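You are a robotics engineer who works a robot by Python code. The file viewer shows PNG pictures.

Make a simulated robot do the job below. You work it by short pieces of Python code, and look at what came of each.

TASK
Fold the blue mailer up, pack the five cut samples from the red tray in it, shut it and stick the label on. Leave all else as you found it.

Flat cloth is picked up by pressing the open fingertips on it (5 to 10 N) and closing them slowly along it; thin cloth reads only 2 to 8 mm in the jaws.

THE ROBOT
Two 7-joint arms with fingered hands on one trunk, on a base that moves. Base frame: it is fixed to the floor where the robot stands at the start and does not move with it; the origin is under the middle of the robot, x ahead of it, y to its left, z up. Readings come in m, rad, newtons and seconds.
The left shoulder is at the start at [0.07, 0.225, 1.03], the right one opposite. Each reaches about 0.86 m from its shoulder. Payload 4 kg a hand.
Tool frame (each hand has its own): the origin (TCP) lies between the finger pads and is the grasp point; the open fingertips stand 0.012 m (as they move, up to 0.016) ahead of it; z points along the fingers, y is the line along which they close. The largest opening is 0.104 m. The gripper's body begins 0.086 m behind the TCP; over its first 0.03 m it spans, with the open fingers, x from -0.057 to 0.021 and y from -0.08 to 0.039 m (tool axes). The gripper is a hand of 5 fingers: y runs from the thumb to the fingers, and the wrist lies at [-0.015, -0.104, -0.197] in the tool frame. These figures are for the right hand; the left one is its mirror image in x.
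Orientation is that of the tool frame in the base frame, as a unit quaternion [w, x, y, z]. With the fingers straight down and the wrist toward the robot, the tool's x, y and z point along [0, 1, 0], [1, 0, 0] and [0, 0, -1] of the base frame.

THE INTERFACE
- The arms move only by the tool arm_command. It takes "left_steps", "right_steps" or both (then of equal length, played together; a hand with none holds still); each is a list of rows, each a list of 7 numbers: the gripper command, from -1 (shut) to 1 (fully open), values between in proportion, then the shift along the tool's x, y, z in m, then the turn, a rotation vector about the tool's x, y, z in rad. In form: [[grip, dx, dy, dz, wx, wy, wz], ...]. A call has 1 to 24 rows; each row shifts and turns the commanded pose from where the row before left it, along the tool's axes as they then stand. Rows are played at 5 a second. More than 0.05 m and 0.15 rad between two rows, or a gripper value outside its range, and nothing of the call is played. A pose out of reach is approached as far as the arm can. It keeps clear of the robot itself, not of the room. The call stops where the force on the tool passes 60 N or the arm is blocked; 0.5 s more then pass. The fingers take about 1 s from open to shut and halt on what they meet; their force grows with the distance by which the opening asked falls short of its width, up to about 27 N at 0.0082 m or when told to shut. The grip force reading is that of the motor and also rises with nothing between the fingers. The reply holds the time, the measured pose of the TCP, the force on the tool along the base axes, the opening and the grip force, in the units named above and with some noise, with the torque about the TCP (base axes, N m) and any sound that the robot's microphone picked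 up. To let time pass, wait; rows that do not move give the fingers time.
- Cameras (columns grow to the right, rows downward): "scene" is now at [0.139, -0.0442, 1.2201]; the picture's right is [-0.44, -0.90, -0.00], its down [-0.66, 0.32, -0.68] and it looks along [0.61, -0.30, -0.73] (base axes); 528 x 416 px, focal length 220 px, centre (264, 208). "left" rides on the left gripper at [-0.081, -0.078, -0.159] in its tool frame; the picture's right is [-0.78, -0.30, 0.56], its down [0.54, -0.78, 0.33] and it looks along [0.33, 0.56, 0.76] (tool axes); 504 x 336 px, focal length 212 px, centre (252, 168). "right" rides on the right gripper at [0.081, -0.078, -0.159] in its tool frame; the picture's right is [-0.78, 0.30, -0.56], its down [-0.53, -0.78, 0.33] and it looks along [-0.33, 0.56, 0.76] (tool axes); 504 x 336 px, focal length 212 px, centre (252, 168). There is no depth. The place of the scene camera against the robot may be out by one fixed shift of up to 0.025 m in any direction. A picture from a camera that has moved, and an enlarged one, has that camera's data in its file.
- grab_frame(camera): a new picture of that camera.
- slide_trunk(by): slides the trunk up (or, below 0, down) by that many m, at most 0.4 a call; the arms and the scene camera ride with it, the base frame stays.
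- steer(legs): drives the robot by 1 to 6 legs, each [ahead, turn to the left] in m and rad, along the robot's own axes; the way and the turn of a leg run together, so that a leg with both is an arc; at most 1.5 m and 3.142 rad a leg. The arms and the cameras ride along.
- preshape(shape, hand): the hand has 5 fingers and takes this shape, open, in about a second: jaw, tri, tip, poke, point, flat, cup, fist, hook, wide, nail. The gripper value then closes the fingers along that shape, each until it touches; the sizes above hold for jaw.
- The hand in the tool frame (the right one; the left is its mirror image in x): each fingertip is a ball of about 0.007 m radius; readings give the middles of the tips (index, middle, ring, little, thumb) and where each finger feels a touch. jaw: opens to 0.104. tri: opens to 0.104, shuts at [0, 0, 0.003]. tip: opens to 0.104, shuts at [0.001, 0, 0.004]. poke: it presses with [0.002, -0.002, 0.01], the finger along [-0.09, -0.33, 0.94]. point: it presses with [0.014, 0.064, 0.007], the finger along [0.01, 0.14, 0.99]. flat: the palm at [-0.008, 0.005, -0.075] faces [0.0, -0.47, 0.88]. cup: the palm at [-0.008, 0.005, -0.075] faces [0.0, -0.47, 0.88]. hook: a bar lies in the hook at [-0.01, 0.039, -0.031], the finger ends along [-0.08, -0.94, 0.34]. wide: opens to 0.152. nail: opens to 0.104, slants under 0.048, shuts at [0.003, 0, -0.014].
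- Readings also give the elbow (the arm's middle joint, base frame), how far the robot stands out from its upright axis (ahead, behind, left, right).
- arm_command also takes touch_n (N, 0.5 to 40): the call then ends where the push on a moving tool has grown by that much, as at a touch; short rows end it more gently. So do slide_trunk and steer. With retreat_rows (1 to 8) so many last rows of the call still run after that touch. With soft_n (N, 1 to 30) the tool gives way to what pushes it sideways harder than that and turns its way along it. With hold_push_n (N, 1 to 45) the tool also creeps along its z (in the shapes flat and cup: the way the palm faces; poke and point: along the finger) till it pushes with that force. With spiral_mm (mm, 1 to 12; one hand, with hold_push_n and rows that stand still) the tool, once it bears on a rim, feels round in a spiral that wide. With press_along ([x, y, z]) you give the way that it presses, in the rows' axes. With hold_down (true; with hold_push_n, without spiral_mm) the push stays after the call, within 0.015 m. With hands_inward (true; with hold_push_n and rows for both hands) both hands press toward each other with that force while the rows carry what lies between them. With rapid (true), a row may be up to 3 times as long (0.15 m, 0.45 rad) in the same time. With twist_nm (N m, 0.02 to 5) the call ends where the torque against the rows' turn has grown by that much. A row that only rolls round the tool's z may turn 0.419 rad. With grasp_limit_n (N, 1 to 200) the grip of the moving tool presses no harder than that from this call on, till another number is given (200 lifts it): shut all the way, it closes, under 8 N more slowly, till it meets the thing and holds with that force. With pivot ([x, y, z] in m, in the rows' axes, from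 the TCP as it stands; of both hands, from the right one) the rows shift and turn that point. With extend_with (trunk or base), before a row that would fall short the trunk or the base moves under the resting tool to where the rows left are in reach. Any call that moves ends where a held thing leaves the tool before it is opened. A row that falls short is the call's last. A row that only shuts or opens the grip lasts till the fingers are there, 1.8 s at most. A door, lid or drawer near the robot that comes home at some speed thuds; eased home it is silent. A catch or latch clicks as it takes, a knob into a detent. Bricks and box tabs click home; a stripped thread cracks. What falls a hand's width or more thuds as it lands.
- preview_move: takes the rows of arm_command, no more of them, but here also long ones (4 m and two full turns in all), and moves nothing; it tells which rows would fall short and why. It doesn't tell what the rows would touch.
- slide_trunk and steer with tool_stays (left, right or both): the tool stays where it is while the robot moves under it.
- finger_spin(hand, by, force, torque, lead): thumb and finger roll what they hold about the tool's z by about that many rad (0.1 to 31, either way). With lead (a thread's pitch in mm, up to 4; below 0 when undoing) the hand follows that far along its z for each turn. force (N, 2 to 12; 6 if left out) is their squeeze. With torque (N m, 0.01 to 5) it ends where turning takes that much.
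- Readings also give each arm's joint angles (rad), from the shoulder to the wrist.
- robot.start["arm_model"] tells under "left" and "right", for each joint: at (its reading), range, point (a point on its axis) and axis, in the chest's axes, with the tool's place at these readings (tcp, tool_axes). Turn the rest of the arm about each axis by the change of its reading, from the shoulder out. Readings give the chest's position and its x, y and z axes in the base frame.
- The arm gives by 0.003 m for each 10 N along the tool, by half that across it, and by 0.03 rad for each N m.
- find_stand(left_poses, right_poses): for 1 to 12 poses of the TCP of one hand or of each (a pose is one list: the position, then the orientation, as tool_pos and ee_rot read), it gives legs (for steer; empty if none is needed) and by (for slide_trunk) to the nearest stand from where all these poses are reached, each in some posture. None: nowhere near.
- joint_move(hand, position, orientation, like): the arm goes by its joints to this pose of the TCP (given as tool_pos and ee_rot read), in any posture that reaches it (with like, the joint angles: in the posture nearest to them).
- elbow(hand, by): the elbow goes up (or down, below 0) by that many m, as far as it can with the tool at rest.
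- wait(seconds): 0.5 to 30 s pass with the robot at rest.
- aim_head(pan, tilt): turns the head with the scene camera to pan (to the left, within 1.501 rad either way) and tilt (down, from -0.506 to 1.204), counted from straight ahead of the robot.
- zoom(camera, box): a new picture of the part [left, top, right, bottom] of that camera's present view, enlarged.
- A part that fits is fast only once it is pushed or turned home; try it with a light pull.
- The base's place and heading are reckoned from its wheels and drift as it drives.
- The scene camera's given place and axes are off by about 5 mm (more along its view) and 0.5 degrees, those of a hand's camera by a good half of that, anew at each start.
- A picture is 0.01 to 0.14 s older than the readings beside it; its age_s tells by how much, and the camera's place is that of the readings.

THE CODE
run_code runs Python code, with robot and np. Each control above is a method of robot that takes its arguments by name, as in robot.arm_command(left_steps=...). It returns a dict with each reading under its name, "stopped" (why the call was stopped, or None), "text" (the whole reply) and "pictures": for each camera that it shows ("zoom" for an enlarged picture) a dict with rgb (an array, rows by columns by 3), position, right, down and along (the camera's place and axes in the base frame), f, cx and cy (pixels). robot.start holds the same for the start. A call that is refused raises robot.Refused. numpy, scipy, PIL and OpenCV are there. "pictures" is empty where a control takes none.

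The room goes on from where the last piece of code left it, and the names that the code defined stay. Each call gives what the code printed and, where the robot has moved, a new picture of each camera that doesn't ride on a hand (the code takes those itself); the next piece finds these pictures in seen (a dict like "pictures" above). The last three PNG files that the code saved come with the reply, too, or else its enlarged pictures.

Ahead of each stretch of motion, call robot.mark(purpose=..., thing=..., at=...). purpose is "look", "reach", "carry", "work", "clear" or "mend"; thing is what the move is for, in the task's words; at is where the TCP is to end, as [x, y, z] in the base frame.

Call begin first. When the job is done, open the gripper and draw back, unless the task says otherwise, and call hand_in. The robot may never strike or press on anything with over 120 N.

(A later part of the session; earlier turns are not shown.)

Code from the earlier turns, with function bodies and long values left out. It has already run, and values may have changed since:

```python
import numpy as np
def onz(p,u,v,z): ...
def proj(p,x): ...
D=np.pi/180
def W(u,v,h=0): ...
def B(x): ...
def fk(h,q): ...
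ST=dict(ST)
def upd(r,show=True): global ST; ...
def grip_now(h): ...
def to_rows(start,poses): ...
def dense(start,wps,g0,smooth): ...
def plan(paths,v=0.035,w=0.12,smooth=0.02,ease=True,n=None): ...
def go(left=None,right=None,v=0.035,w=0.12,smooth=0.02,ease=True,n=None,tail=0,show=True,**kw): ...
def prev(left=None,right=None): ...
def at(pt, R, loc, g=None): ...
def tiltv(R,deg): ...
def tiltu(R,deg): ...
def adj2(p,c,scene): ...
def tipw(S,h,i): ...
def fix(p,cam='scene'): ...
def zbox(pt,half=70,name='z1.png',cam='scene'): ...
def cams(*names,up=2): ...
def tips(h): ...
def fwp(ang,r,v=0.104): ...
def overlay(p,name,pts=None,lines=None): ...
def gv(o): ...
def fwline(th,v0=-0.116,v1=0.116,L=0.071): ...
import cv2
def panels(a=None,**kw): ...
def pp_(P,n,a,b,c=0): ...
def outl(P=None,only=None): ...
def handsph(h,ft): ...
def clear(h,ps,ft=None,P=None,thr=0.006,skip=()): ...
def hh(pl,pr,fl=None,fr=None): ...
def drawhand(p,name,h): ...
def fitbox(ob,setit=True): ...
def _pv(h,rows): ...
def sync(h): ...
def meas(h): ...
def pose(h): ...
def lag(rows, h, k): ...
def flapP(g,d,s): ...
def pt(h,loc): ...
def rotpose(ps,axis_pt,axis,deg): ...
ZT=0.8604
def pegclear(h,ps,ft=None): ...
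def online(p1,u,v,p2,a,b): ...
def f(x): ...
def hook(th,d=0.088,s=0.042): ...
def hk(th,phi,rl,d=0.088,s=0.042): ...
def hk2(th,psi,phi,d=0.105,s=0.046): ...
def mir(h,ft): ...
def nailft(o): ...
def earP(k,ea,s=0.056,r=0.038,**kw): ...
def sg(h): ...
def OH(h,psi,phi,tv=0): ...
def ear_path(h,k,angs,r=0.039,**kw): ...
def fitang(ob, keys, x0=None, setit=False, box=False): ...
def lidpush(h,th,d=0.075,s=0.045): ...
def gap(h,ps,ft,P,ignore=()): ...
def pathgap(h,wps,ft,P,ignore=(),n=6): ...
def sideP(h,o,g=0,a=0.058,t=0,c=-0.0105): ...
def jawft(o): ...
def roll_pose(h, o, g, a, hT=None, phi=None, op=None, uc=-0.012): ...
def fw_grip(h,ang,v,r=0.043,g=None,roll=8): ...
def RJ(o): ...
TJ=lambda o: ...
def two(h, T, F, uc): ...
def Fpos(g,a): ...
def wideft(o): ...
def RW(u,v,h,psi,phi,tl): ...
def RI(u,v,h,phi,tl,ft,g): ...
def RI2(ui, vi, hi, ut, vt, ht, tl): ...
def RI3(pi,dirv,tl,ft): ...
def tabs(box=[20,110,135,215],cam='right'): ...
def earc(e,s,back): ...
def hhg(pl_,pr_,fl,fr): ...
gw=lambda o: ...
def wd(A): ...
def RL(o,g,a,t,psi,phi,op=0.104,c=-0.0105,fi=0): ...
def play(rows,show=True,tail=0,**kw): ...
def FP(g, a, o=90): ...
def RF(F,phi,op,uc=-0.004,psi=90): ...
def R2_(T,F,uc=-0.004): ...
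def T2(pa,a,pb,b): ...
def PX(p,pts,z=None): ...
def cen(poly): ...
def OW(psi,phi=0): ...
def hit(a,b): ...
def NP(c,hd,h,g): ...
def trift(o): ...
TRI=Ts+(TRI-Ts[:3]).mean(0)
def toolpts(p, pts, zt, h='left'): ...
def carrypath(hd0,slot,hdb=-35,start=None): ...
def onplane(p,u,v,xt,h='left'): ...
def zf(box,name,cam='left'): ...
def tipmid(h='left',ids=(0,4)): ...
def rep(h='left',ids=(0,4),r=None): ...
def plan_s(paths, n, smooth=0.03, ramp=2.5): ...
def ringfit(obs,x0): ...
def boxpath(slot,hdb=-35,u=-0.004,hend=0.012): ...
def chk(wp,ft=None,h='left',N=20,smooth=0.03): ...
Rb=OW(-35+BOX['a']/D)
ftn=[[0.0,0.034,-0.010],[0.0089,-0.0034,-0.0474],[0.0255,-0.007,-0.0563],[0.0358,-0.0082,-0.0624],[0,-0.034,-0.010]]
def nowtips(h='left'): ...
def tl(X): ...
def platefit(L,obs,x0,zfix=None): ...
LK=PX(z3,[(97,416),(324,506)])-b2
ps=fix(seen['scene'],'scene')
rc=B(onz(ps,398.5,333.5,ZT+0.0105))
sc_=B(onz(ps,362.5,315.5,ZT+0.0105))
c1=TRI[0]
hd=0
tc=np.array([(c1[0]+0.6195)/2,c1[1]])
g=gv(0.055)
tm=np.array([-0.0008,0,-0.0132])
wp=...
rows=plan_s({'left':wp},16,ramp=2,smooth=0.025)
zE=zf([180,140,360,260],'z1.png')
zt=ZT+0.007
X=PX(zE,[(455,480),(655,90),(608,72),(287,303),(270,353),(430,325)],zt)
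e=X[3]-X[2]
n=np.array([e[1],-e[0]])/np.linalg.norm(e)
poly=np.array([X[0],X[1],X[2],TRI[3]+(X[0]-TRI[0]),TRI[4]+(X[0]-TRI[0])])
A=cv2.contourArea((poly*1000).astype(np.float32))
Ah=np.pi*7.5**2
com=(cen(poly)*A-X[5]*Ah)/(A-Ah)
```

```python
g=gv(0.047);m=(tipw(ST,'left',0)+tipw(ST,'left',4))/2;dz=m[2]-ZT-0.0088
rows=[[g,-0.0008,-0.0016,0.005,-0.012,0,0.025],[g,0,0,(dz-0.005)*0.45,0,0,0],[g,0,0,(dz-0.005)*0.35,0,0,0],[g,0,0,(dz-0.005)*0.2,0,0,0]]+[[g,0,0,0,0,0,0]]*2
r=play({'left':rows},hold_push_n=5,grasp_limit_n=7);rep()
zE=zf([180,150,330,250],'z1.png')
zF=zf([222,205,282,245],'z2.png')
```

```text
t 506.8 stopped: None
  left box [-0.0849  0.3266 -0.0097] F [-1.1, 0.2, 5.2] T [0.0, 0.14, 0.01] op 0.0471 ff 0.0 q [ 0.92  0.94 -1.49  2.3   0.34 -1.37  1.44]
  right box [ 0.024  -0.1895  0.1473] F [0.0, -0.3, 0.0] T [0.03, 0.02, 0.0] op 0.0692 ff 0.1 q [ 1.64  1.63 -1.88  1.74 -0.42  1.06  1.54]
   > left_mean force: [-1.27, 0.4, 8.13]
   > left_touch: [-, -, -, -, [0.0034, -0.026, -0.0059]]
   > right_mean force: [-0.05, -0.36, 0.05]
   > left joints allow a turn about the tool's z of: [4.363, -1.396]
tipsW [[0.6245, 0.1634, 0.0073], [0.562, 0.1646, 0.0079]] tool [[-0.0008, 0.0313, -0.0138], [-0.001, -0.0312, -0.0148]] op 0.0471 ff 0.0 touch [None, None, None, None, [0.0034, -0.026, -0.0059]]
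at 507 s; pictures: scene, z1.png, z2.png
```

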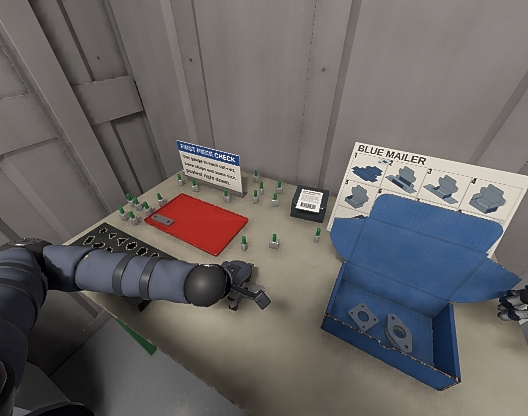

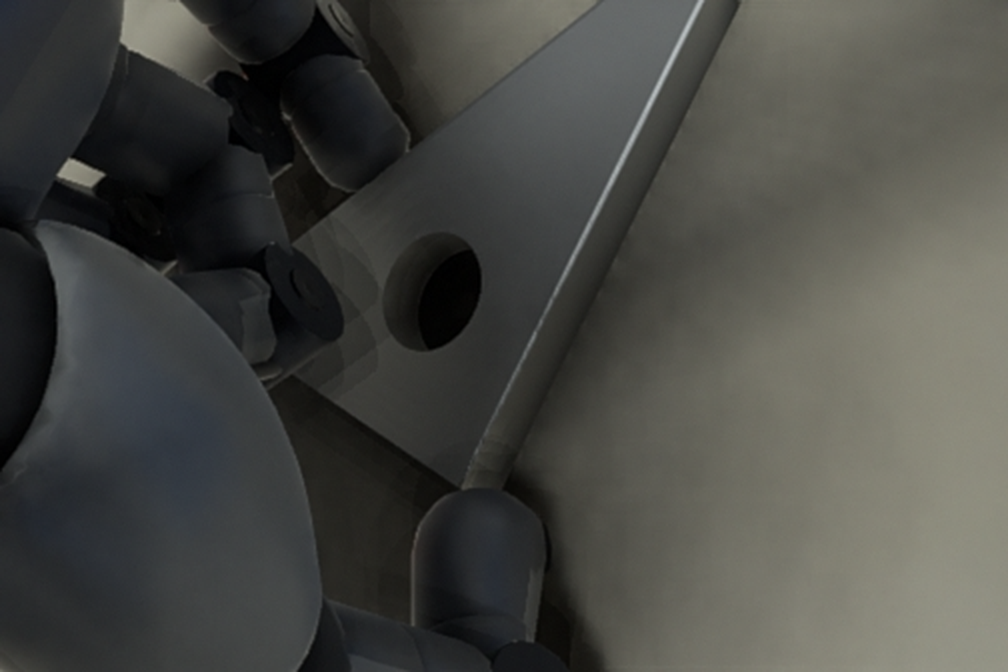

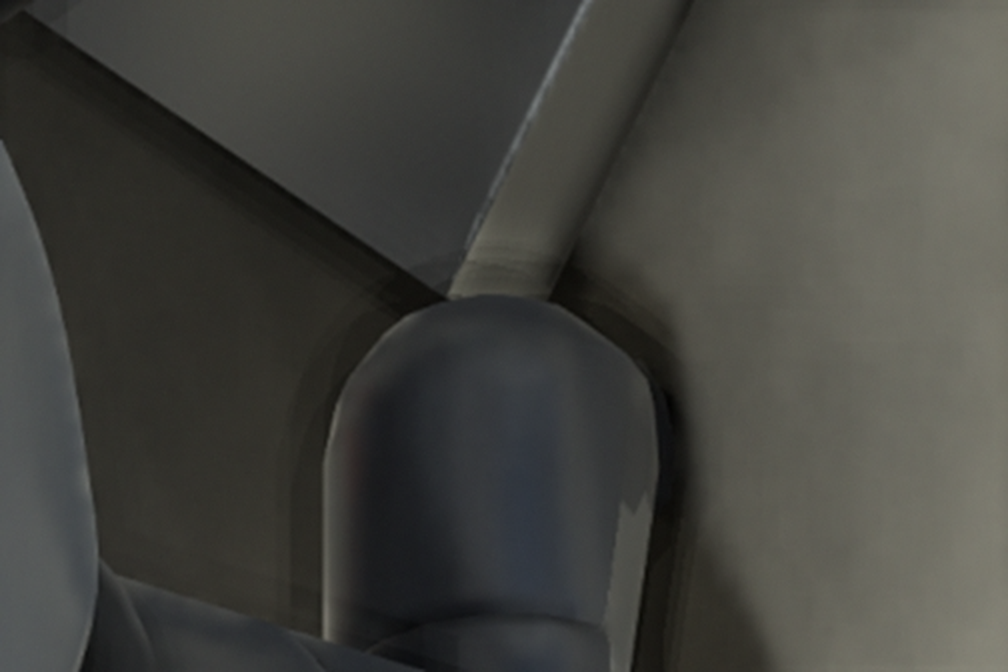

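```python
r=play({'left':[[-1,0,0,0.0003,0.008,0,0]]+[[-1,0,0,0,0,0,0]]*5},hold_push_n=7,grasp_limit_n=20);rep()
zA=zf([180,140,360,260],'z1.png')
```

```text
t 508.3 stopped: None
  left box [-0.0842  0.3262 -0.0113] F [-1.3, 0.5, 7.2] T [0.0, 0.1, -0.05] op 0.0418 ff 19.8 q [ 0.92  0.94 -1.49  2.3   0.33 -1.36  1.44]
  right box [ 0.0213 -0.189   0.1469] F [-0.1, -0.8, 0.0] T [0.04, -0.02, -0.01] op 0.0692 ff 0.0 q [ 1.64  1.63 -1.88  1.74 -0.42  1.06  1.54]
   > left_mean force: [-1.14, 0.52, 6.31]
   > left_touch: [[-0.0016, 0.0239, -0.0127], -, -, -, [-0.0009, -0.0234, -0.0107]]
   > right_mean force: [-0.05, 0.0, 0.06]
   > left joints allow a turn about the tool's z of: [4.363, -1.571]
tipsW [[0.6217, 0.1627, 0.0072], [0.5662, 0.1641, 0.0065]] tool [[-0.0011, 0.0279, -0.0153], [-0.001, -0.0277, -0.015]] op 0.0418 ff 19.8 touch [[-0.0016, 0.0239, -0.0127], None, None, None, [-0.0009, -0.0234, -0.0107]]
at 508 s; pictures: scene, z1.png
```

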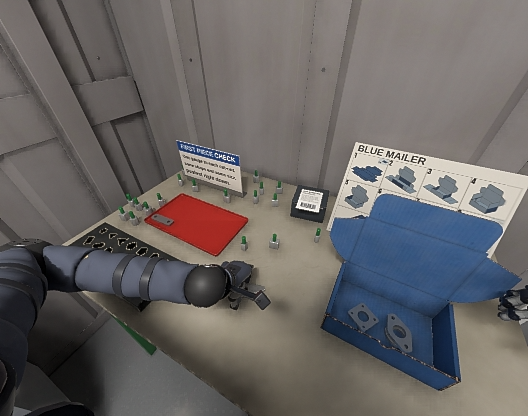

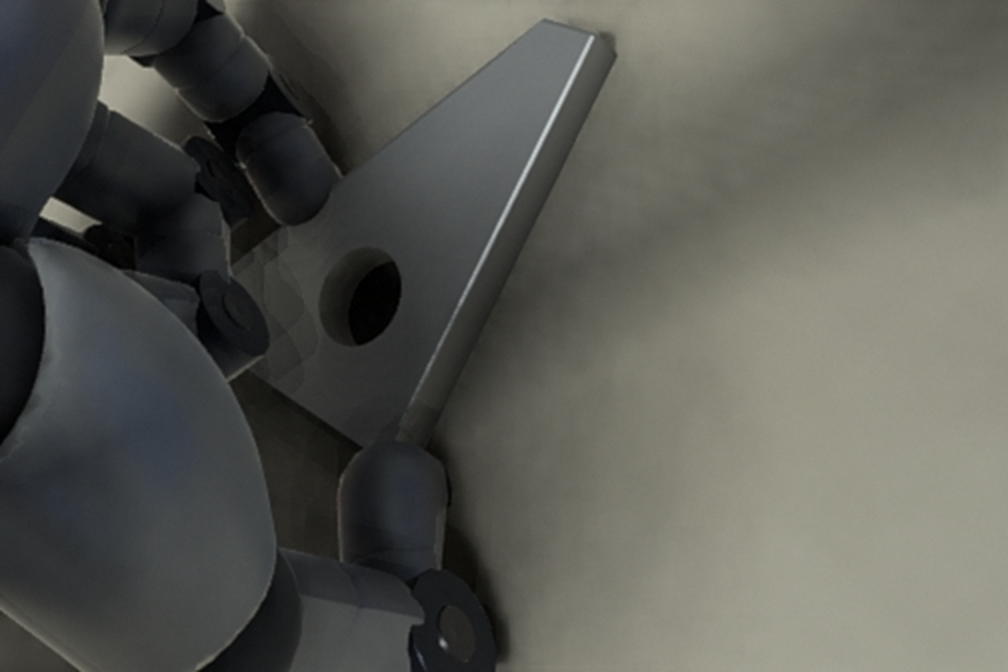

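```python
robot.mark(purpose='carry',thing='triangular sample',at=W(0.0,0.05,0.004).tolist())
r=play({'left':[[-1,0,0,-0.005,0,0,0],[-1,0,0,-0.005,0,0,0],[-1,0,0,-0.006,0,0,0]]});rep()
zB=zf([180,140,360,260],'z2.png')
z3=zbox(np.r_[tc+[0.0,-0.02],ZT+0.015],half=28,name='z3.png')
```

```text
t 509.3 stopped: None
  left box [-0.0833  0.3275  0.0025] F [0.4, -0.8, -1.4] T [0.0, 0.01, 0.02] op 0.0413 ff 19.7 q [ 0.94  0.95 -1.47  2.33  0.37 -1.39  1.43]
  right box [ 0.0234 -0.1877  0.1462] F [0.0, 0.0, -0.4] T [0.01, 0.0, -0.02] op 0.0692 ff 0.1 q [ 1.64  1.63 -1.88  1.74 -0.42  1.06  1.54]
   > left_touch: [[-0.0018, 0.0236, -0.0127], -, -, -, [-0.0029, -0.0219, -0.0123]]
   > left joints allow a turn about the tool's z of: [4.363, -1.396]
tipsW [[0.6223, 0.1633, 0.0198], [0.5665, 0.1639, 0.0203]] tool [[-0.0016, 0.0273, -0.0141], [-0.0022, -0.0285, -0.015]] op 0.0413 ff 19.7 touch [[-0.0018, 0.0236, -0.0127], None, None, None, [-0.0029, -0.0219, -0.0123]]
at 509 s; pictures: scene, z2.png, z3.png
```

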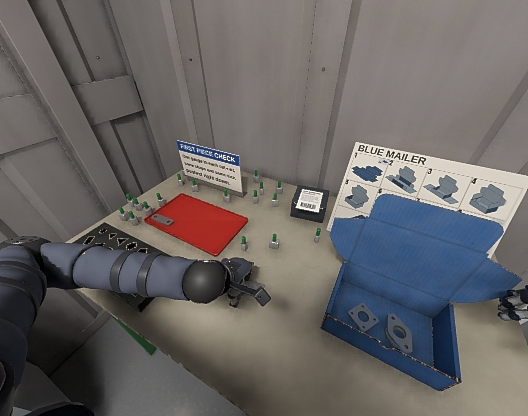

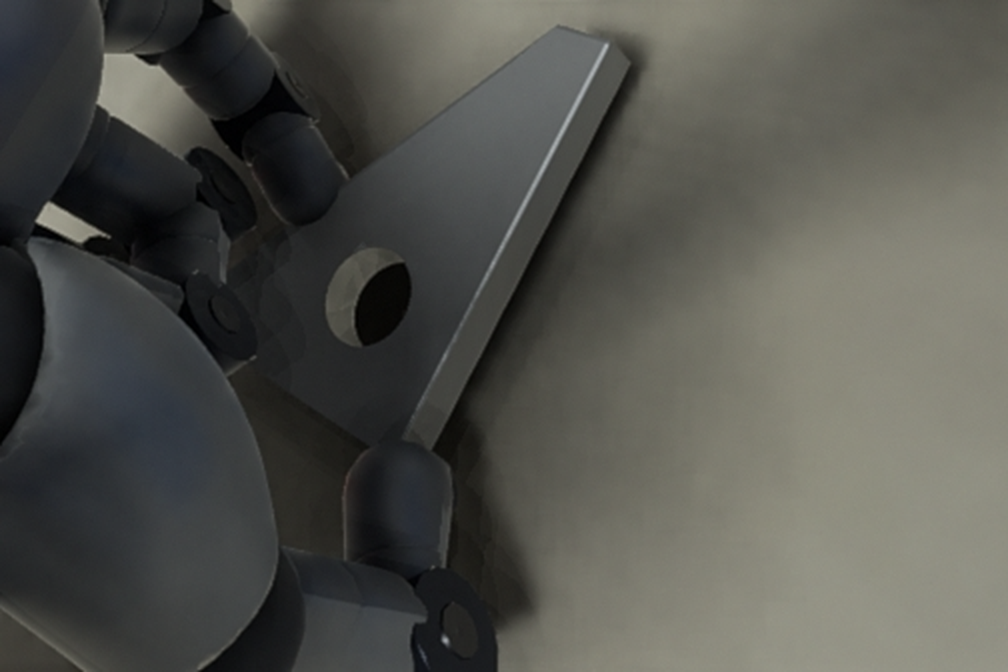

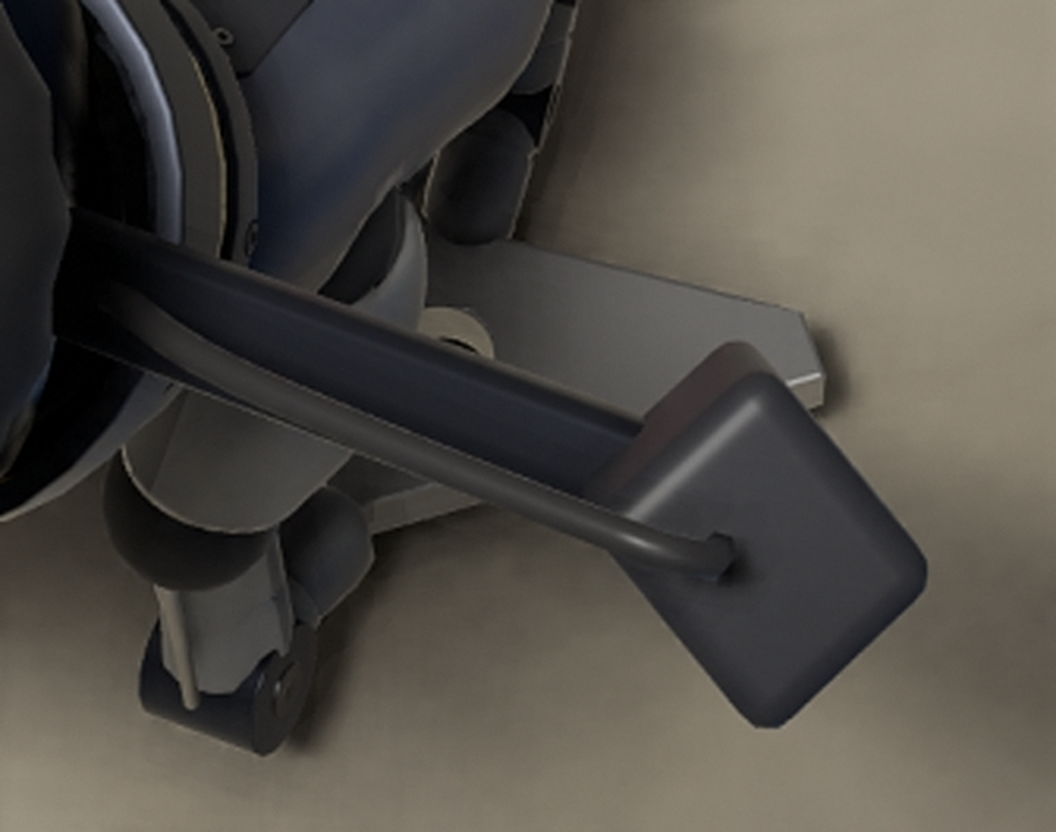

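```python
sync('left')
rows=plan_s({'left':[(W(-0.04,0.235,0.012),OW(-30))]},7,smooth=0.015,ramp=2.5)
r=play(rows);rep()
zD=zf([180,140,360,260],'z2.png')
```

```text
t 511.2 stopped: None
  left box [-0.0403  0.2342  0.0112] F [0.6, -0.1, -2.4] T [0.04, 0.01, 0.01] op 0.0413 ff 20.1 q [ 1.07  0.75 -1.51  2.16  0.57 -1.15  1.01]
  right box [ 0.0231 -0.1878  0.1462] F [-1.3, -0.3, -0.1] T [0.01, 0.0, 0.02] op 0.0692 ff 0.1 q [ 1.64  1.63 -1.88  1.74 -0.42  1.06  1.54]
   > left_touch: [[-0.0018, 0.0242, -0.0126], -, -, -, [-0.0024, -0.0217, -0.012]]
   > left joints allow a turn about the tool's z of: [3.84, -1.92]
tipsW [[0.6405, 0.0502, 0.0284], [0.5919, 0.0776, 0.0291]] tool [[-0.0016, 0.0273, -0.0141], [-0.0022, -0.0285, -0.015]] op 0.0413 ff 20.1 touch [[-0.0018, 0.0242, -0.0126], None, None, None, [-0.0024, -0.0217, -0.012]]
at 511 s; pictures: scene, z2.png
```

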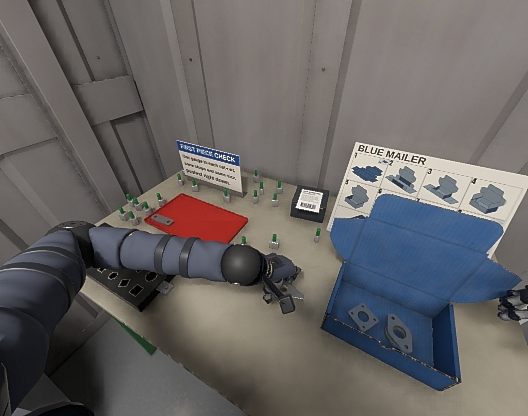

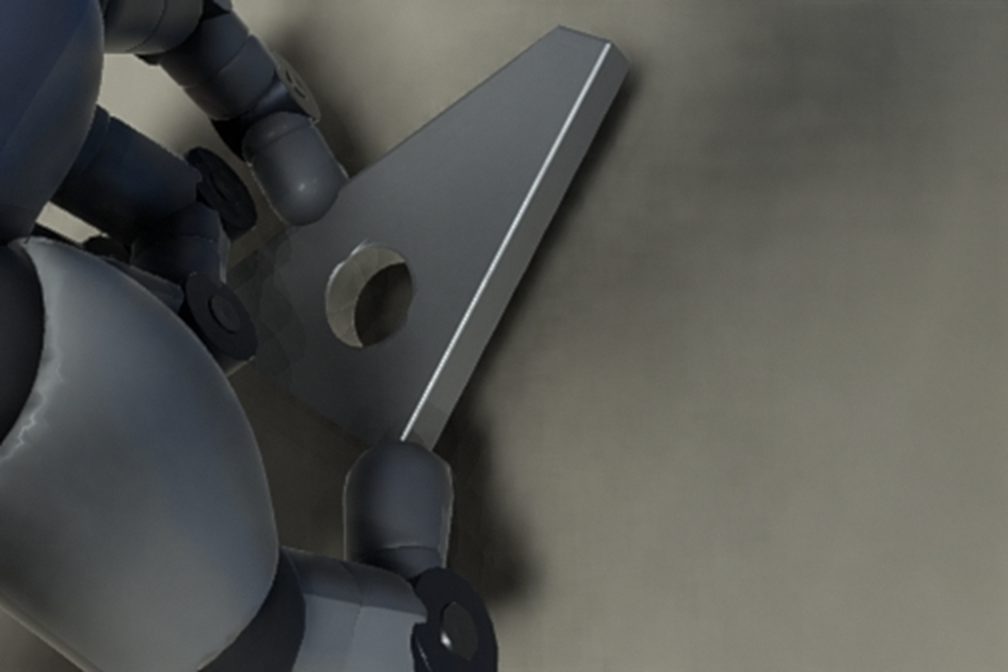

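```python
wp=[(W(-0.033,0.215,0.07),OW(-36)),(W(-0.018,0.175,0.10),OW(-42)),(W(-0.005,0.068,0.102),Rb),(W(-0.001,0.047,0.065),Rb),(W(-0.001,0.047,0.0025),Rb)]
chk(wp)
rows=plan_s({'left':wp},14,ramp=3,smooth=0.025);print(max(np.linalg.norm(x[1:4]) for x in rows['left']))
r=play(rows);rep()
pl,=cams('left')
```

```text
[(96, 22, 'table/idx'), (100, 37, 'table/idx'), (105, 52, 'table/idx'), (111, 66, 'table/idx'), (120, 63, 'oL/idx'), (130, 56, 'oL/idx'), (140, 49, 'oL/idx'), (152, 42, 'sL/idx'), (163, 37, 'sL/idx'), (172, 31, 'sL/idx'), (175, 29, 'sL/idx'), (179, 31, 'sL/thumb'), (185, 30, 'sL/thumb'), (190, 31, 'sL/thumb'), (193, 29, 'sL/thumb'), (194, 27, 'sL/thumb'), (193, 23, 'iL/thumb'), (190, 23, 'iL/thumb'), (188, 24, 'iL/thumb'), (185, 20, 'iL/lit'), (181, 19, 'table/idx')]
0.028907650626802714
t 514.3 stopped: None
  left box [-0.0025  0.0487  0.0029] F [0.1, -0.2, -0.4] T [0.01, 0.03, 0.02] op 0.0411 ff 19.7 q [ 1.14  0.2  -1.58  1.77  0.66 -1.11  0.88]
  right box [ 0.0233 -0.188   0.1461] F [0.2, 1.1, -0.1] T [0.0, -0.02, -0.05] op 0.0692 ff 0.2 q [ 1.64  1.63 -1.88  1.74 -0.42  1.06  1.54]
   > left_touch: [[-0.0024, 0.0239, -0.0133], -, -, -, [-0.0017, -0.0227, -0.012]]
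   > left joints allow a turn about the tool's z of: [2.269, -1.92]
tipsW [[0.6335, -0.1451, 0.02], [0.5949, -0.1048, 0.0209]] tool [[-0.0016, 0.0273, -0.0141], [-0.0022, -0.0285, -0.015]] op 0.0411 ff 19.7 touch [[-0.0024, 0.0239, -0.0133], None, None, None, [-0.0017, -0.0227, -0.012]]
at 514 s; pictures: scene, left.png
```

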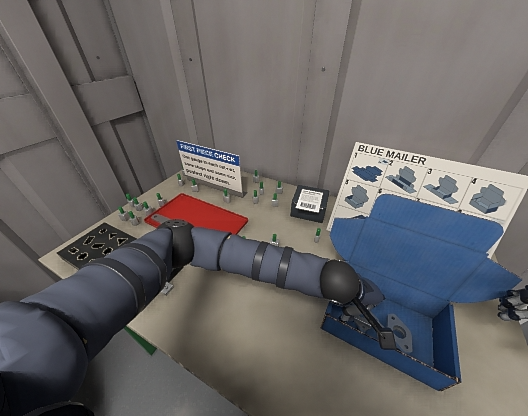

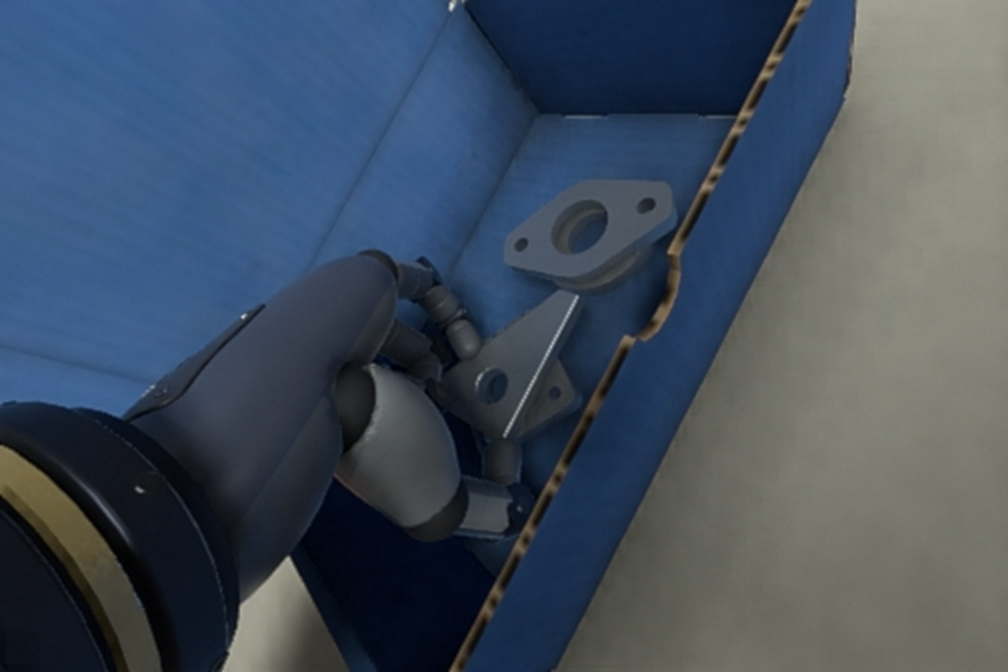

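```python
robot.mark(purpose='clear',thing='triangular sample',at=W(-0.002,0.047,0.1).tolist())
r=play({'left':[[-1,0,0,0.0015,0,0,0],[gv(0.049),0,0,-0.001,0,0,0],[gv(0.052),0,0,-0.005,0,0,0]]});rep()
LC=LK.mean(0);e=LK[0]-LK[1];hd=np.degrees(np.arctan2(e[1],e[0]))-90;ey=np.array([np.cos(hd*D),np.sin(hd*D)]);ex=np.array([-ey[1],ey[0]])
rimc=np.array([[0.7379,0.5963],[0.7138,0.4969]]);print(hd,(rimc-LC)@ey,(rimc-LC)@ex)
TP=LC-0.0222*ey;thumb=np.array([0,-0.0418,0.001])
robot.mark(purpose='reach',thing='link-shaped sample',at=[float(TP[0]+0.042*ey[0]),float(TP[1]+0.042*ey[1]),ZT+0.015])
g=gv(0.052);G=gv(0.0695)
wp=[(W(-0.002,0.045,0.07),Rb,g),(W(-0.008,0.07,0.105),Rb,g),(W(-0.012,0.17,0.105),Rb,g),(np.r_[0.66,0.28,ZT+0.10],OW(-30),gv(0.06)),at(np.r_[TP-[0.01,0.035],ZT+0.06],OW(hd),thumb,G),at(np.r_[TP,ZT+0.028],OW(hd),thumb,G)]
chk(wp,nailft(0.07))
for s_ in(0,0.03):print(pegclear('left',at(np.r_[TP+s_*ey,ZT+0.014],OW(hd),thumb),nailft(0.07)))
print(pegclear('left',at(np.r_[LC+0.03*ey,ZT+0.012],OW(hd),tm),ftn))
rows=plan_s({'left':wp},20,ramp=2,smooth=0.025);print(max(np.linalg.norm(x[1:4]) for x in rows['left']))
r=play(rows,tail=1);rep()
zE=zf([180,170,360,290],'z1.png')
z3=zbox(np.r_[TP,ZT+0.015],half=22,name='z3.png')
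```

```text
t 515.9 stopped: None
  left box [-0.0012  0.0475  0.006 ] F [0.0, -0.2, -0.6] T [-0.02, 0.0, 0.01] op 0.0526 ff 0.0 q [ 1.14  0.2  -1.58  1.78  0.67 -1.11  0.87]
  right box [ 0.0233 -0.188   0.146 ] F [-0.5, 0.2, -0.1] T [-0.04, 0.0, 0.01] op 0.0692 ff 0.1 q [ 1.64  1.63 -1.88  1.74 -0.42  1.06  1.54]
   > left joints allow a turn about the tool's z of: [2.269, -1.92]
tipsW [[0.638, -0.1503, 0.0201], [0.5936, -0.101, 0.0216]] tool [[-0.0015, 0.0325, -0.0111], [-0.0005, -0.0339, -0.0125]] op 0.0526 ff 0.0 touch None
-8.65838895234694 [-0.03270964 -0.04157102] [ 0.05040547 -0.0514898 ]
[(181, 1, 'table/idx'), (190, 24, 'iL/thumb'), (195, 21, 'iL/thumb'), (190, 15, 'sL/thumb'), (175, 20, 'sL/idx'), (165, 25, 'sL/idx'), (139, 53, 'dL/idx'), (118, 69, 'dL/idx'), (94, 96, 'table/idx'), (78, 95, 'table/idx'), (66, 94, 'table/idx'), (44, 93, 'table/idx'), (42, 91, 'table/idx'), (56, 87, 'table/idx'), (82, 81, 'table/idx'), (116, 75, 'table/idx'), (153, 69, 'table/idx'), (129, 63, 'table/idx'), (93, 57, 'table/idx'), (58, 45, 'table/idx'), (21, 21, 'table/idx')]
14
8
8
0.04363419677665152
t 520.5 stopped: None
  left box [0.0207 0.7312 0.0267] F [0.4, 0.1, -0.4] T [0.02, -0.02, -0.02] op 0.0694 ff 0.1 q [ 1.13  1.16 -1.31  1.08  1.72 -0.74 -0.37]
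  right box [ 0.0231 -0.1879  0.1462] F [0.4, -0.1, -0.6] T [0.01, 0.04, 0.0] op 0.0692 ff 0.2 q [ 1.64  1.63 -1.88  1.74 -0.42  1.06  1.54]
   > left joints allow a turn about the tool's z of: [0.698, -2.269]
tipsW [[0.8233, 0.5342, 0.0282], [0.7389, 0.5448, 0.0287]] tool [[0.002, 0.0425, 0.0016], [-0.0002, -0.0426, 0.0009]] op 0.0694 ff 0.1 touch None
at 520 s; pictures: scene, z1.png, z3.png
```

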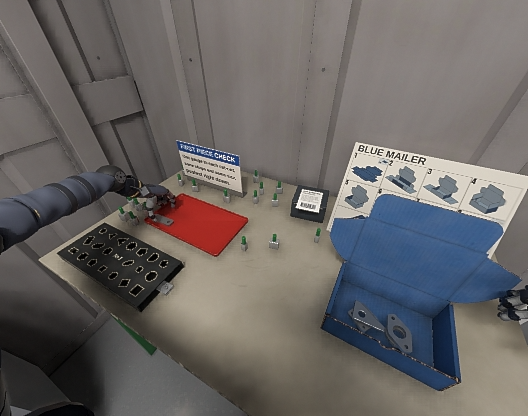

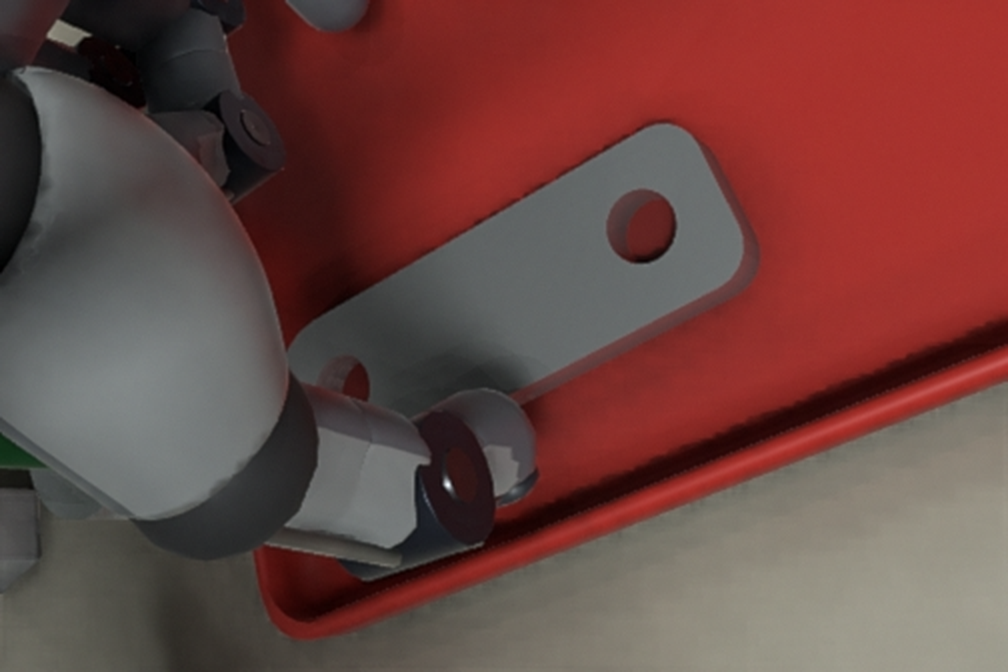

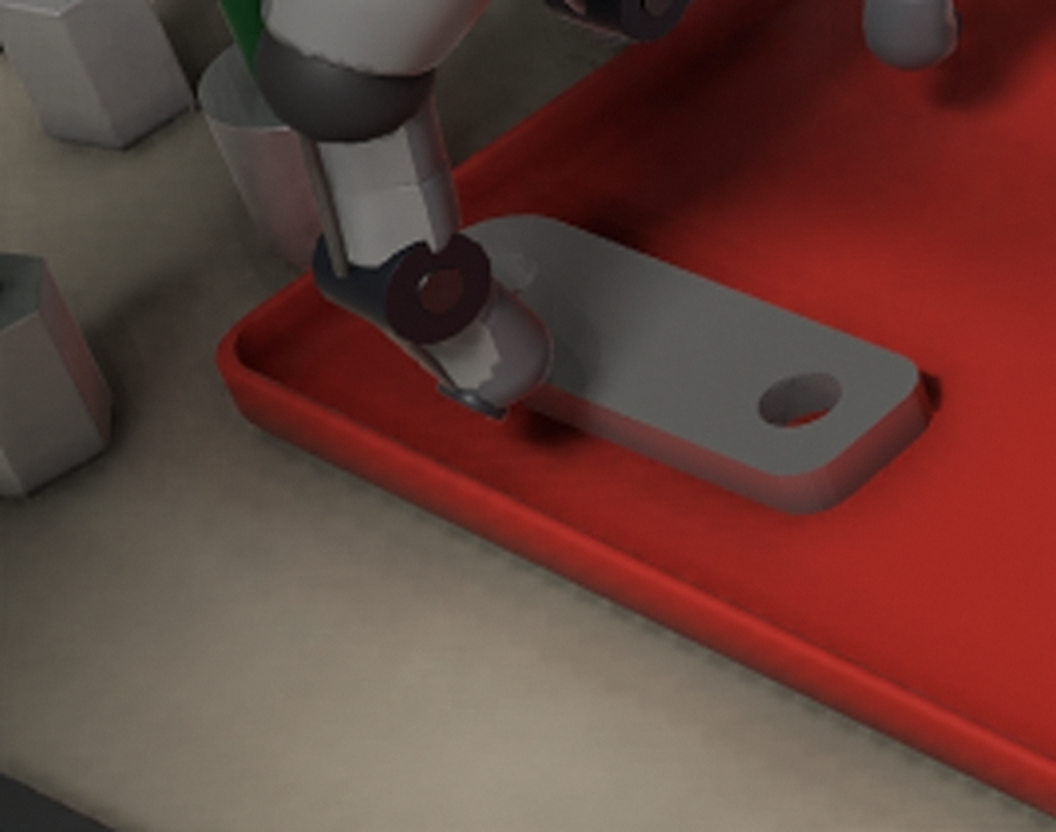

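```python
t=tipw(ST,'left',4);tc_=onz(zE,487/2,440/2,t[2]);print(t,tc_)
F=PX(zE,[(512,392),(722,287)]);Bk=PX(zE,[(315,322),(645,127)]);print('front',(F-tc_[:2])@ey,(F-tc_[:2])@ex,'back',(Bk-tc_[:2])@ey)
Rm=PX(zE,[(400,590),(600,513),(900,398)],ZT+0.0135);print('rim crest',(Rm-tc_[:2])@ey,(Rm-tc_[:2])@ex)
Hh=PX(zE,[(641,226),(343,383)]);print((Hh-tc_[:2])@ex,(Hh-tc_[:2])@ey,Hh.mean(0))
```

```text
[0.73885143 0.54476843 0.88907132] [0.73885417 0.54238989 0.88907132]
front [0.00955648 0.00900291] [ 0.0023117  -0.03599862] back [0.03683877 0.03720116]
rim crest [-0.01033431 -0.01241012 -0.01507913] [ 0.03064667 -0.00581738 -0.05171904]
[-0.02856867  0.03244932] [0.02312894 0.02433913] [0.76260982 0.54073512]
at 520 s; pictures: none, as the robot has not moved
```

```python
robot.mark(purpose='work',thing='link-shaped sample: slide it clear of the tray rim',at=[0.811,0.535,ZT+0.015])
rows=[[G,0,0,0.007,0,0,0],[G,0,0.0005,0.0065,0,0,0],[G,0,0.006,0,0,0,0],[G,0,0.010,0,0,0,0],[G,0,0.010,0,0,0,0],[G,0,0.005,0,0,0,0]]
r=play({'left':rows});rep()
robot.mark(purpose='reach',thing='link-shaped sample',at=[0.792,0.537,ZT-0.002])
rows=[[G,0,-0.004,-0.002,0,0,0],[gv(0.057),0,-0.007,0.0,0,0,0],[gv(0.044),0,-0.007,0.002,0,0,0],[gv(0.034),0,-0.003,0.002,0,0,0],[gv(0.034),0,0,0.002,0,0,0],[gv(0.034),0,0,0,0,0,0]]
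r=play({'left':rows});rep()
zE=zf([180,150,360,270],'z1.png')
z3=zbox(np.r_[0.785,0.545,ZT+0.02],half=22,name='z3.png')
```

```text
t 522.1 stopped: None
  left box [0.0522 0.7334 0.0145] F [-1.4, 0.6, 0.8] T [0.0, 0.0, 0.0] op 0.0699 ff 0.0 q [ 1.14  1.03 -1.28  0.89  1.73 -0.76 -0.45]
  right box [ 0.0229 -0.1878  0.1463] F [0.8, -0.3, 0.0] T [-0.02, 0.0, -0.01] op 0.0692 ff 0.2 q [ 1.64  1.63 -1.88  1.74 -0.42  1.06  1.54]
   > left_touch: [-, -, -, -, [-0.0016, -0.0371, 0.0045]]
   > left joints allow a turn about the tool's z of: [0.349, -1.92]
tipsW [[0.8546, 0.5298, 0.016], [0.7699, 0.5407, 0.0152]] tool [[0.002, 0.0425, 0.0016], [0.0001, -0.0429, 0.0022]] op 0.0699 ff 0.0 touch [None, None, None, None, [-0.0016, -0.0371, 0.0045]]
t 523.9 stopped: None
  left box [0.0314 0.7317 0.0098] F [-0.7, -0.7, 0.3] T [-0.02, -0.03, 0.01] op 0.0337 ff 0.0 q [ 1.1   1.1  -1.28  1.    1.72 -0.73 -0.41]
  right box [ 0.0231 -0.1877  0.1462] F [0.3, -0.9, 0.7] T [-0.03, -0.03, 0.02] op 0.0692 ff 0.0 q [ 1.64  1.63 -1.88  1.74 -0.42  1.06  1.54]
   > left joints allow a turn about the tool's z of: [0.524, -2.094]
tipsW [[0.8134, 0.5318, 0.0278], [0.7668, 0.5396, 0.0268]] tool [[-0.0017, 0.0223, -0.015], [-0.001, -0.0249, -0.014]] op 0.0337 ff 0.0 touch None
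at 524 s; pictures: scene, z1.png, z3.png
```

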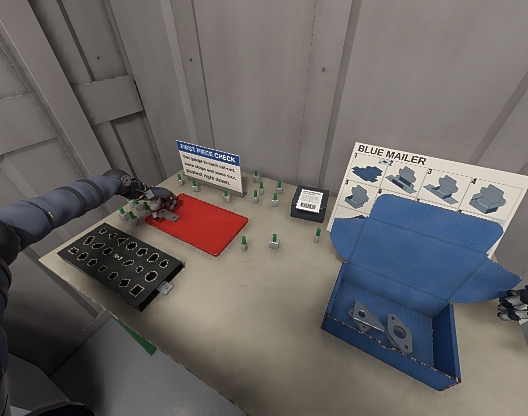

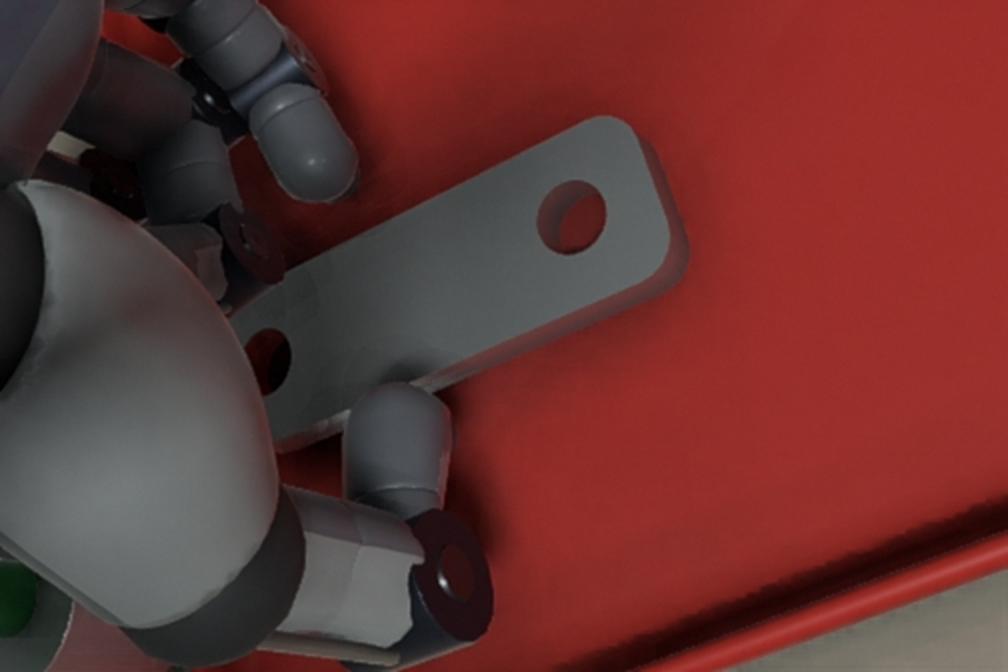

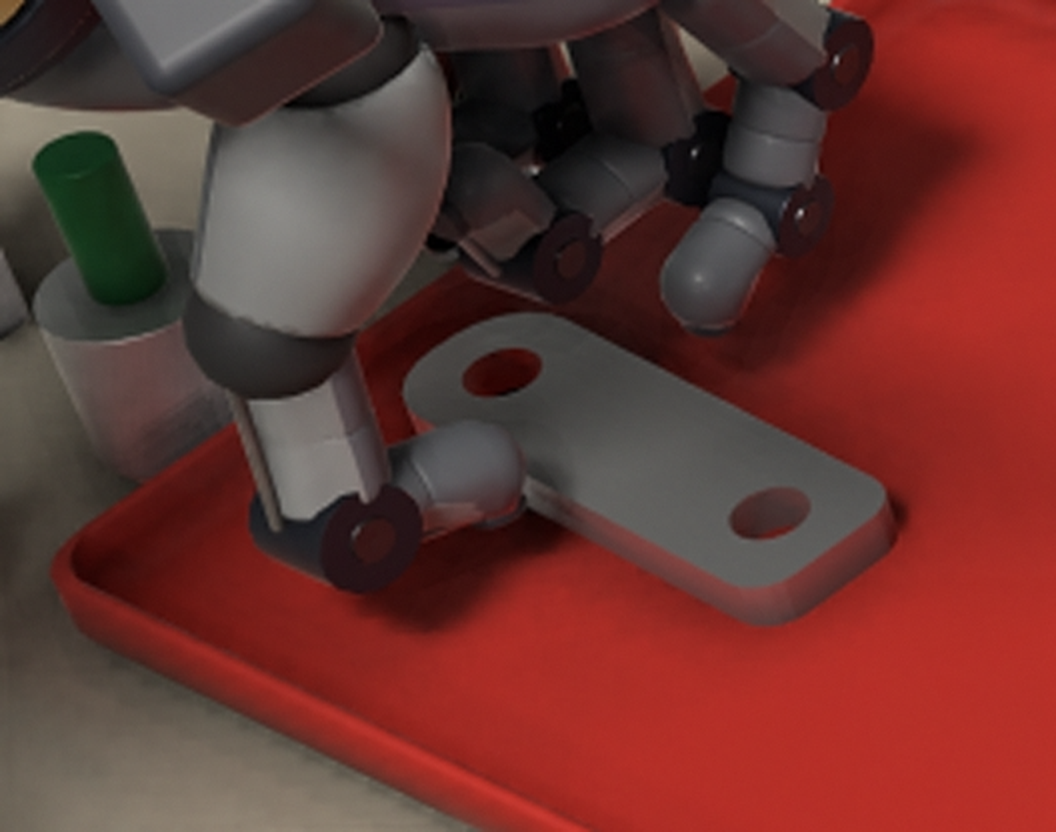

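```python
H=PX(zE,[(266,362),(571,217)]);c=H.mean(0);F=PX(zE,[(300,433),(640,285)]);Bk=PX(zE,[(290,268),(585,122)])
a1=[np.degrees(np.arctan2(*(S[0]-S[1])[::-1]))-90 for S in(H,F,Bk)];print(c,a1)
hd2=np.mean(a1[1:]);ey=np.array([np.cos(hd2*D),np.sin(hd2*D)]);ex=np.array([-ey[1],ey[0]]);print((F-c)@ey,(Bk-c)@ey)
LC=c+(((F-c)@ey).mean()/2+((Bk-c)@ey).mean()/2-0.0012)*ey-0.0012*ex
R_=meas('left')[1];hm=np.degrees(np.arctan2(R_[1,1],R_[0,1]))
m=(tipw(ST,'left',0)+tipw(ST,'left',4))/2;d=LC-m[:2];print(LC,m,d@ex,d@ey,hm,hd2)
print('peg',pegclear('left',at(np.r_[LC,ZT+0.011],OW(hd2),tm),ftn))
g=gv(0.034);dz=m[2]-ZT-0.0122
rows=[[g,d@R_[:2,0],d@R_[:2,1],0.004,0.008,0,-(hd2-hm)*D],[g,0,0,(dz-0.004)*0.45,0,0,0],[g,0,0,(dz-0.004)*0.35,0,0,0],[g,0,0,(dz-0.004)*0.2,0,0,0]]+[[g,0,0,0,0,0,0]]*2
r=play({'left':rows},hold_push_n=4,grasp_limit_n=7);rep()
if not r['stopped']:
    r=play({'left':[[-1,0,0,0,0,0,0]]*6},hold_push_n=6,grasp_limit_n=18);rep()
zA=zf([180,150,360,270],'z1.png')
```

```text
[0.79239956 0.53488478] [np.float64(-14.801922798795516), np.float64(-14.932509472543686), np.float64(-15.506408448508026)]
[-0.0144687  -0.01414823] [0.01427846 0.01397642]
[0.79083929 0.53406565] [0.79009386 0.53568153 0.88769976] -0.001363517691753495 0.0011434829778824852 -8.598453724434018 -15.219458960525856
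peg 12
t 525.4 stopped: None
  left box [ 0.0333  0.7296 -0.0062] F [-0.1, 1.0, 4.6] T [-0.06, 0.01, 0.0] op 0.0336 ff 0.1 q [ 1.06  1.04 -1.22  0.88  1.83 -0.78 -0.65]
  right box [ 0.0223 -0.189   0.1466] F [0.8, -0.8, 0.4] T [-0.02, -0.01, 0.03] op 0.0692 ff 0.1 q [ 1.64  1.63 -1.88  1.74 -0.42  1.06  1.54]
   > left_mean force: [-0.08, 0.49, 5.91]
   > left_touch: [[-0.0059, 0.0205, -0.0071], -, -, -, [-0.0016, -0.0252, -0.0067]]
   > right_mean force: [0.21, 0.16, 0.17]
   > left joints allow a turn about the tool's z of: [0.349, -2.269]
tipsW [[0.8141, 0.5261, 0.0107], [0.7687, 0.54, 0.0108]] tool [[-0.0024, 0.0225, -0.0139], [-0.001, -0.0249, -0.014]] op 0.0336 ff 0.1 touch [[-0.0059, 0.0205, -0.0071], None, None, None, [-0.0016, -0.0252, -0.0067]]
t 527.1 stopped: None
  left box [ 0.0334  0.7299 -0.0064] F [-0.3, -0.5, 5.2] T [0.0, 0.0, -0.06] op 0.0243 ff 18.1 q [ 1.06  1.04 -1.22  0.88  1.83 -0.78 -0.66]
  right box [ 0.0222 -0.1892  0.1467] F [-0.2, 0.0, 0.3] T [-0.02, -0.01, -0.03] op 0.0692 ff 0.1 q [ 1.64  1.63 -1.88  1.74 -0.42  1.06  1.54]
   > left_mean force: [0.69, -0.29, 5.45]
   > left_touch: [[-0.0004, 0.0139, -0.0104], -, -, -, [0.0014, -0.0149, -0.0093]]
   > right_mean force: [0.04, -0.14, -0.16]
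   > left joints allow a turn about the tool's z of: [0.349, -2.269]
tipsW [[0.8108, 0.5274, 0.0104], [0.7735, 0.5378, 0.0114]] tool [[-0.0024, 0.0189, -0.0138], [-0.0022, -0.0198, -0.0148]] op 0.0243 ff 18.1 touch [[-0.0004, 0.0139, -0.0104], None, None, None, [0.0014, -0.0149, -0.0093]]
at 527 s; pictures: scene, z1.png
```

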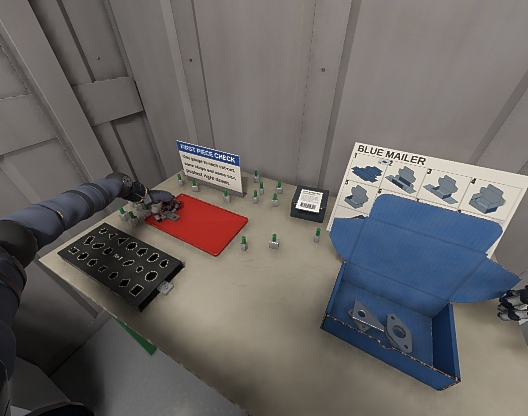

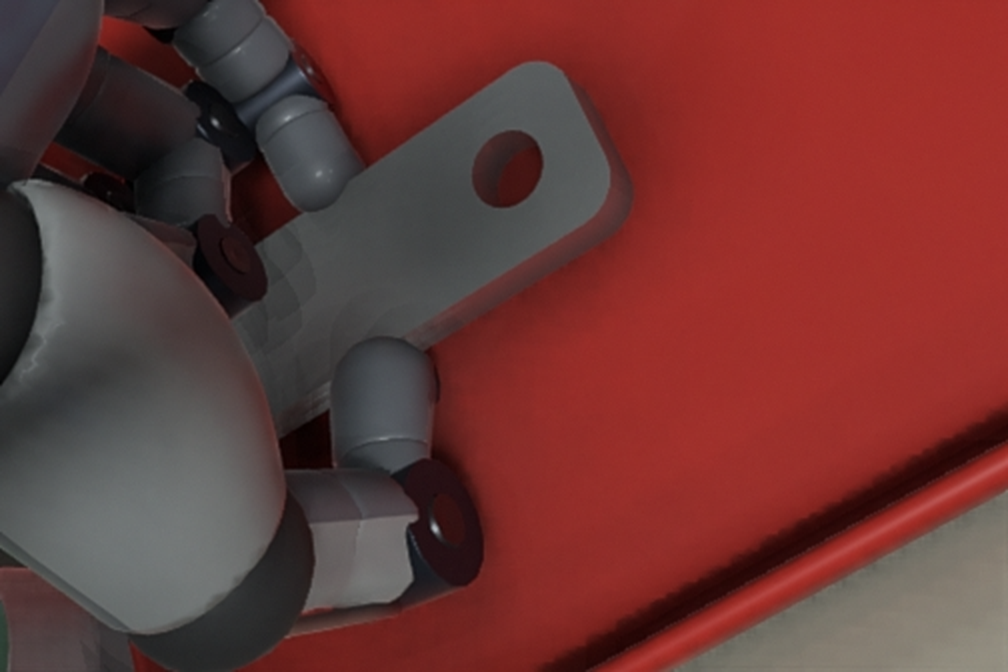

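```python
robot.mark(purpose='carry',thing='link-shaped sample',at=W(0.0,0.0,0.01).tolist())
sync('left');p0=meas('left')[0]
rows=plan_s({'left':[(p0+[0,-0.002,0.018],OW(hd2)),(np.r_[0.765,0.45,ZT+0.024],OW(-20)),(np.r_[0.722,0.355,ZT+0.034],OW(-25))]},9,smooth=0.015,ramp=3)
r=play(rows);rep()
zD=zf([180,150,360,270],'z2.png')
```

```text
t 529.3 stopped: None
  left box [0.0007 0.5383 0.0326] F [-0.6, -0.4, -1.7] T [0.02, 0.01, -0.01] op 0.023 ff 17.8 q [ 1.09  1.25 -1.35  1.72  1.35 -0.72  0.05]
  right box [ 0.0226 -0.1877  0.1467] F [-0.5, 0.2, 0.1] T [0.02, -0.01, -0.02] op 0.0692 ff 0.1 q [ 1.64  1.63 -1.87  1.74 -0.42  1.06  1.54]
   > left_touch: [[0.0009, 0.0135, -0.0106], -, -, -, [0.0002, -0.0153, -0.0102]]
   > left joints allow a turn about the tool's z of: [2.793, -2.967]
tipsW [[0.7366, 0.345, 0.0494], [0.7023, 0.3604, 0.0504]] tool [[-0.0017, 0.0178, -0.0138], [-0.0022, -0.0198, -0.0148]] op 0.023 ff 17.8 touch [[0.0009, 0.0135, -0.0106], None, None, None, [0.0002, -0.0153, -0.0102]]
at 529 s; pictures: scene, z2.png
```

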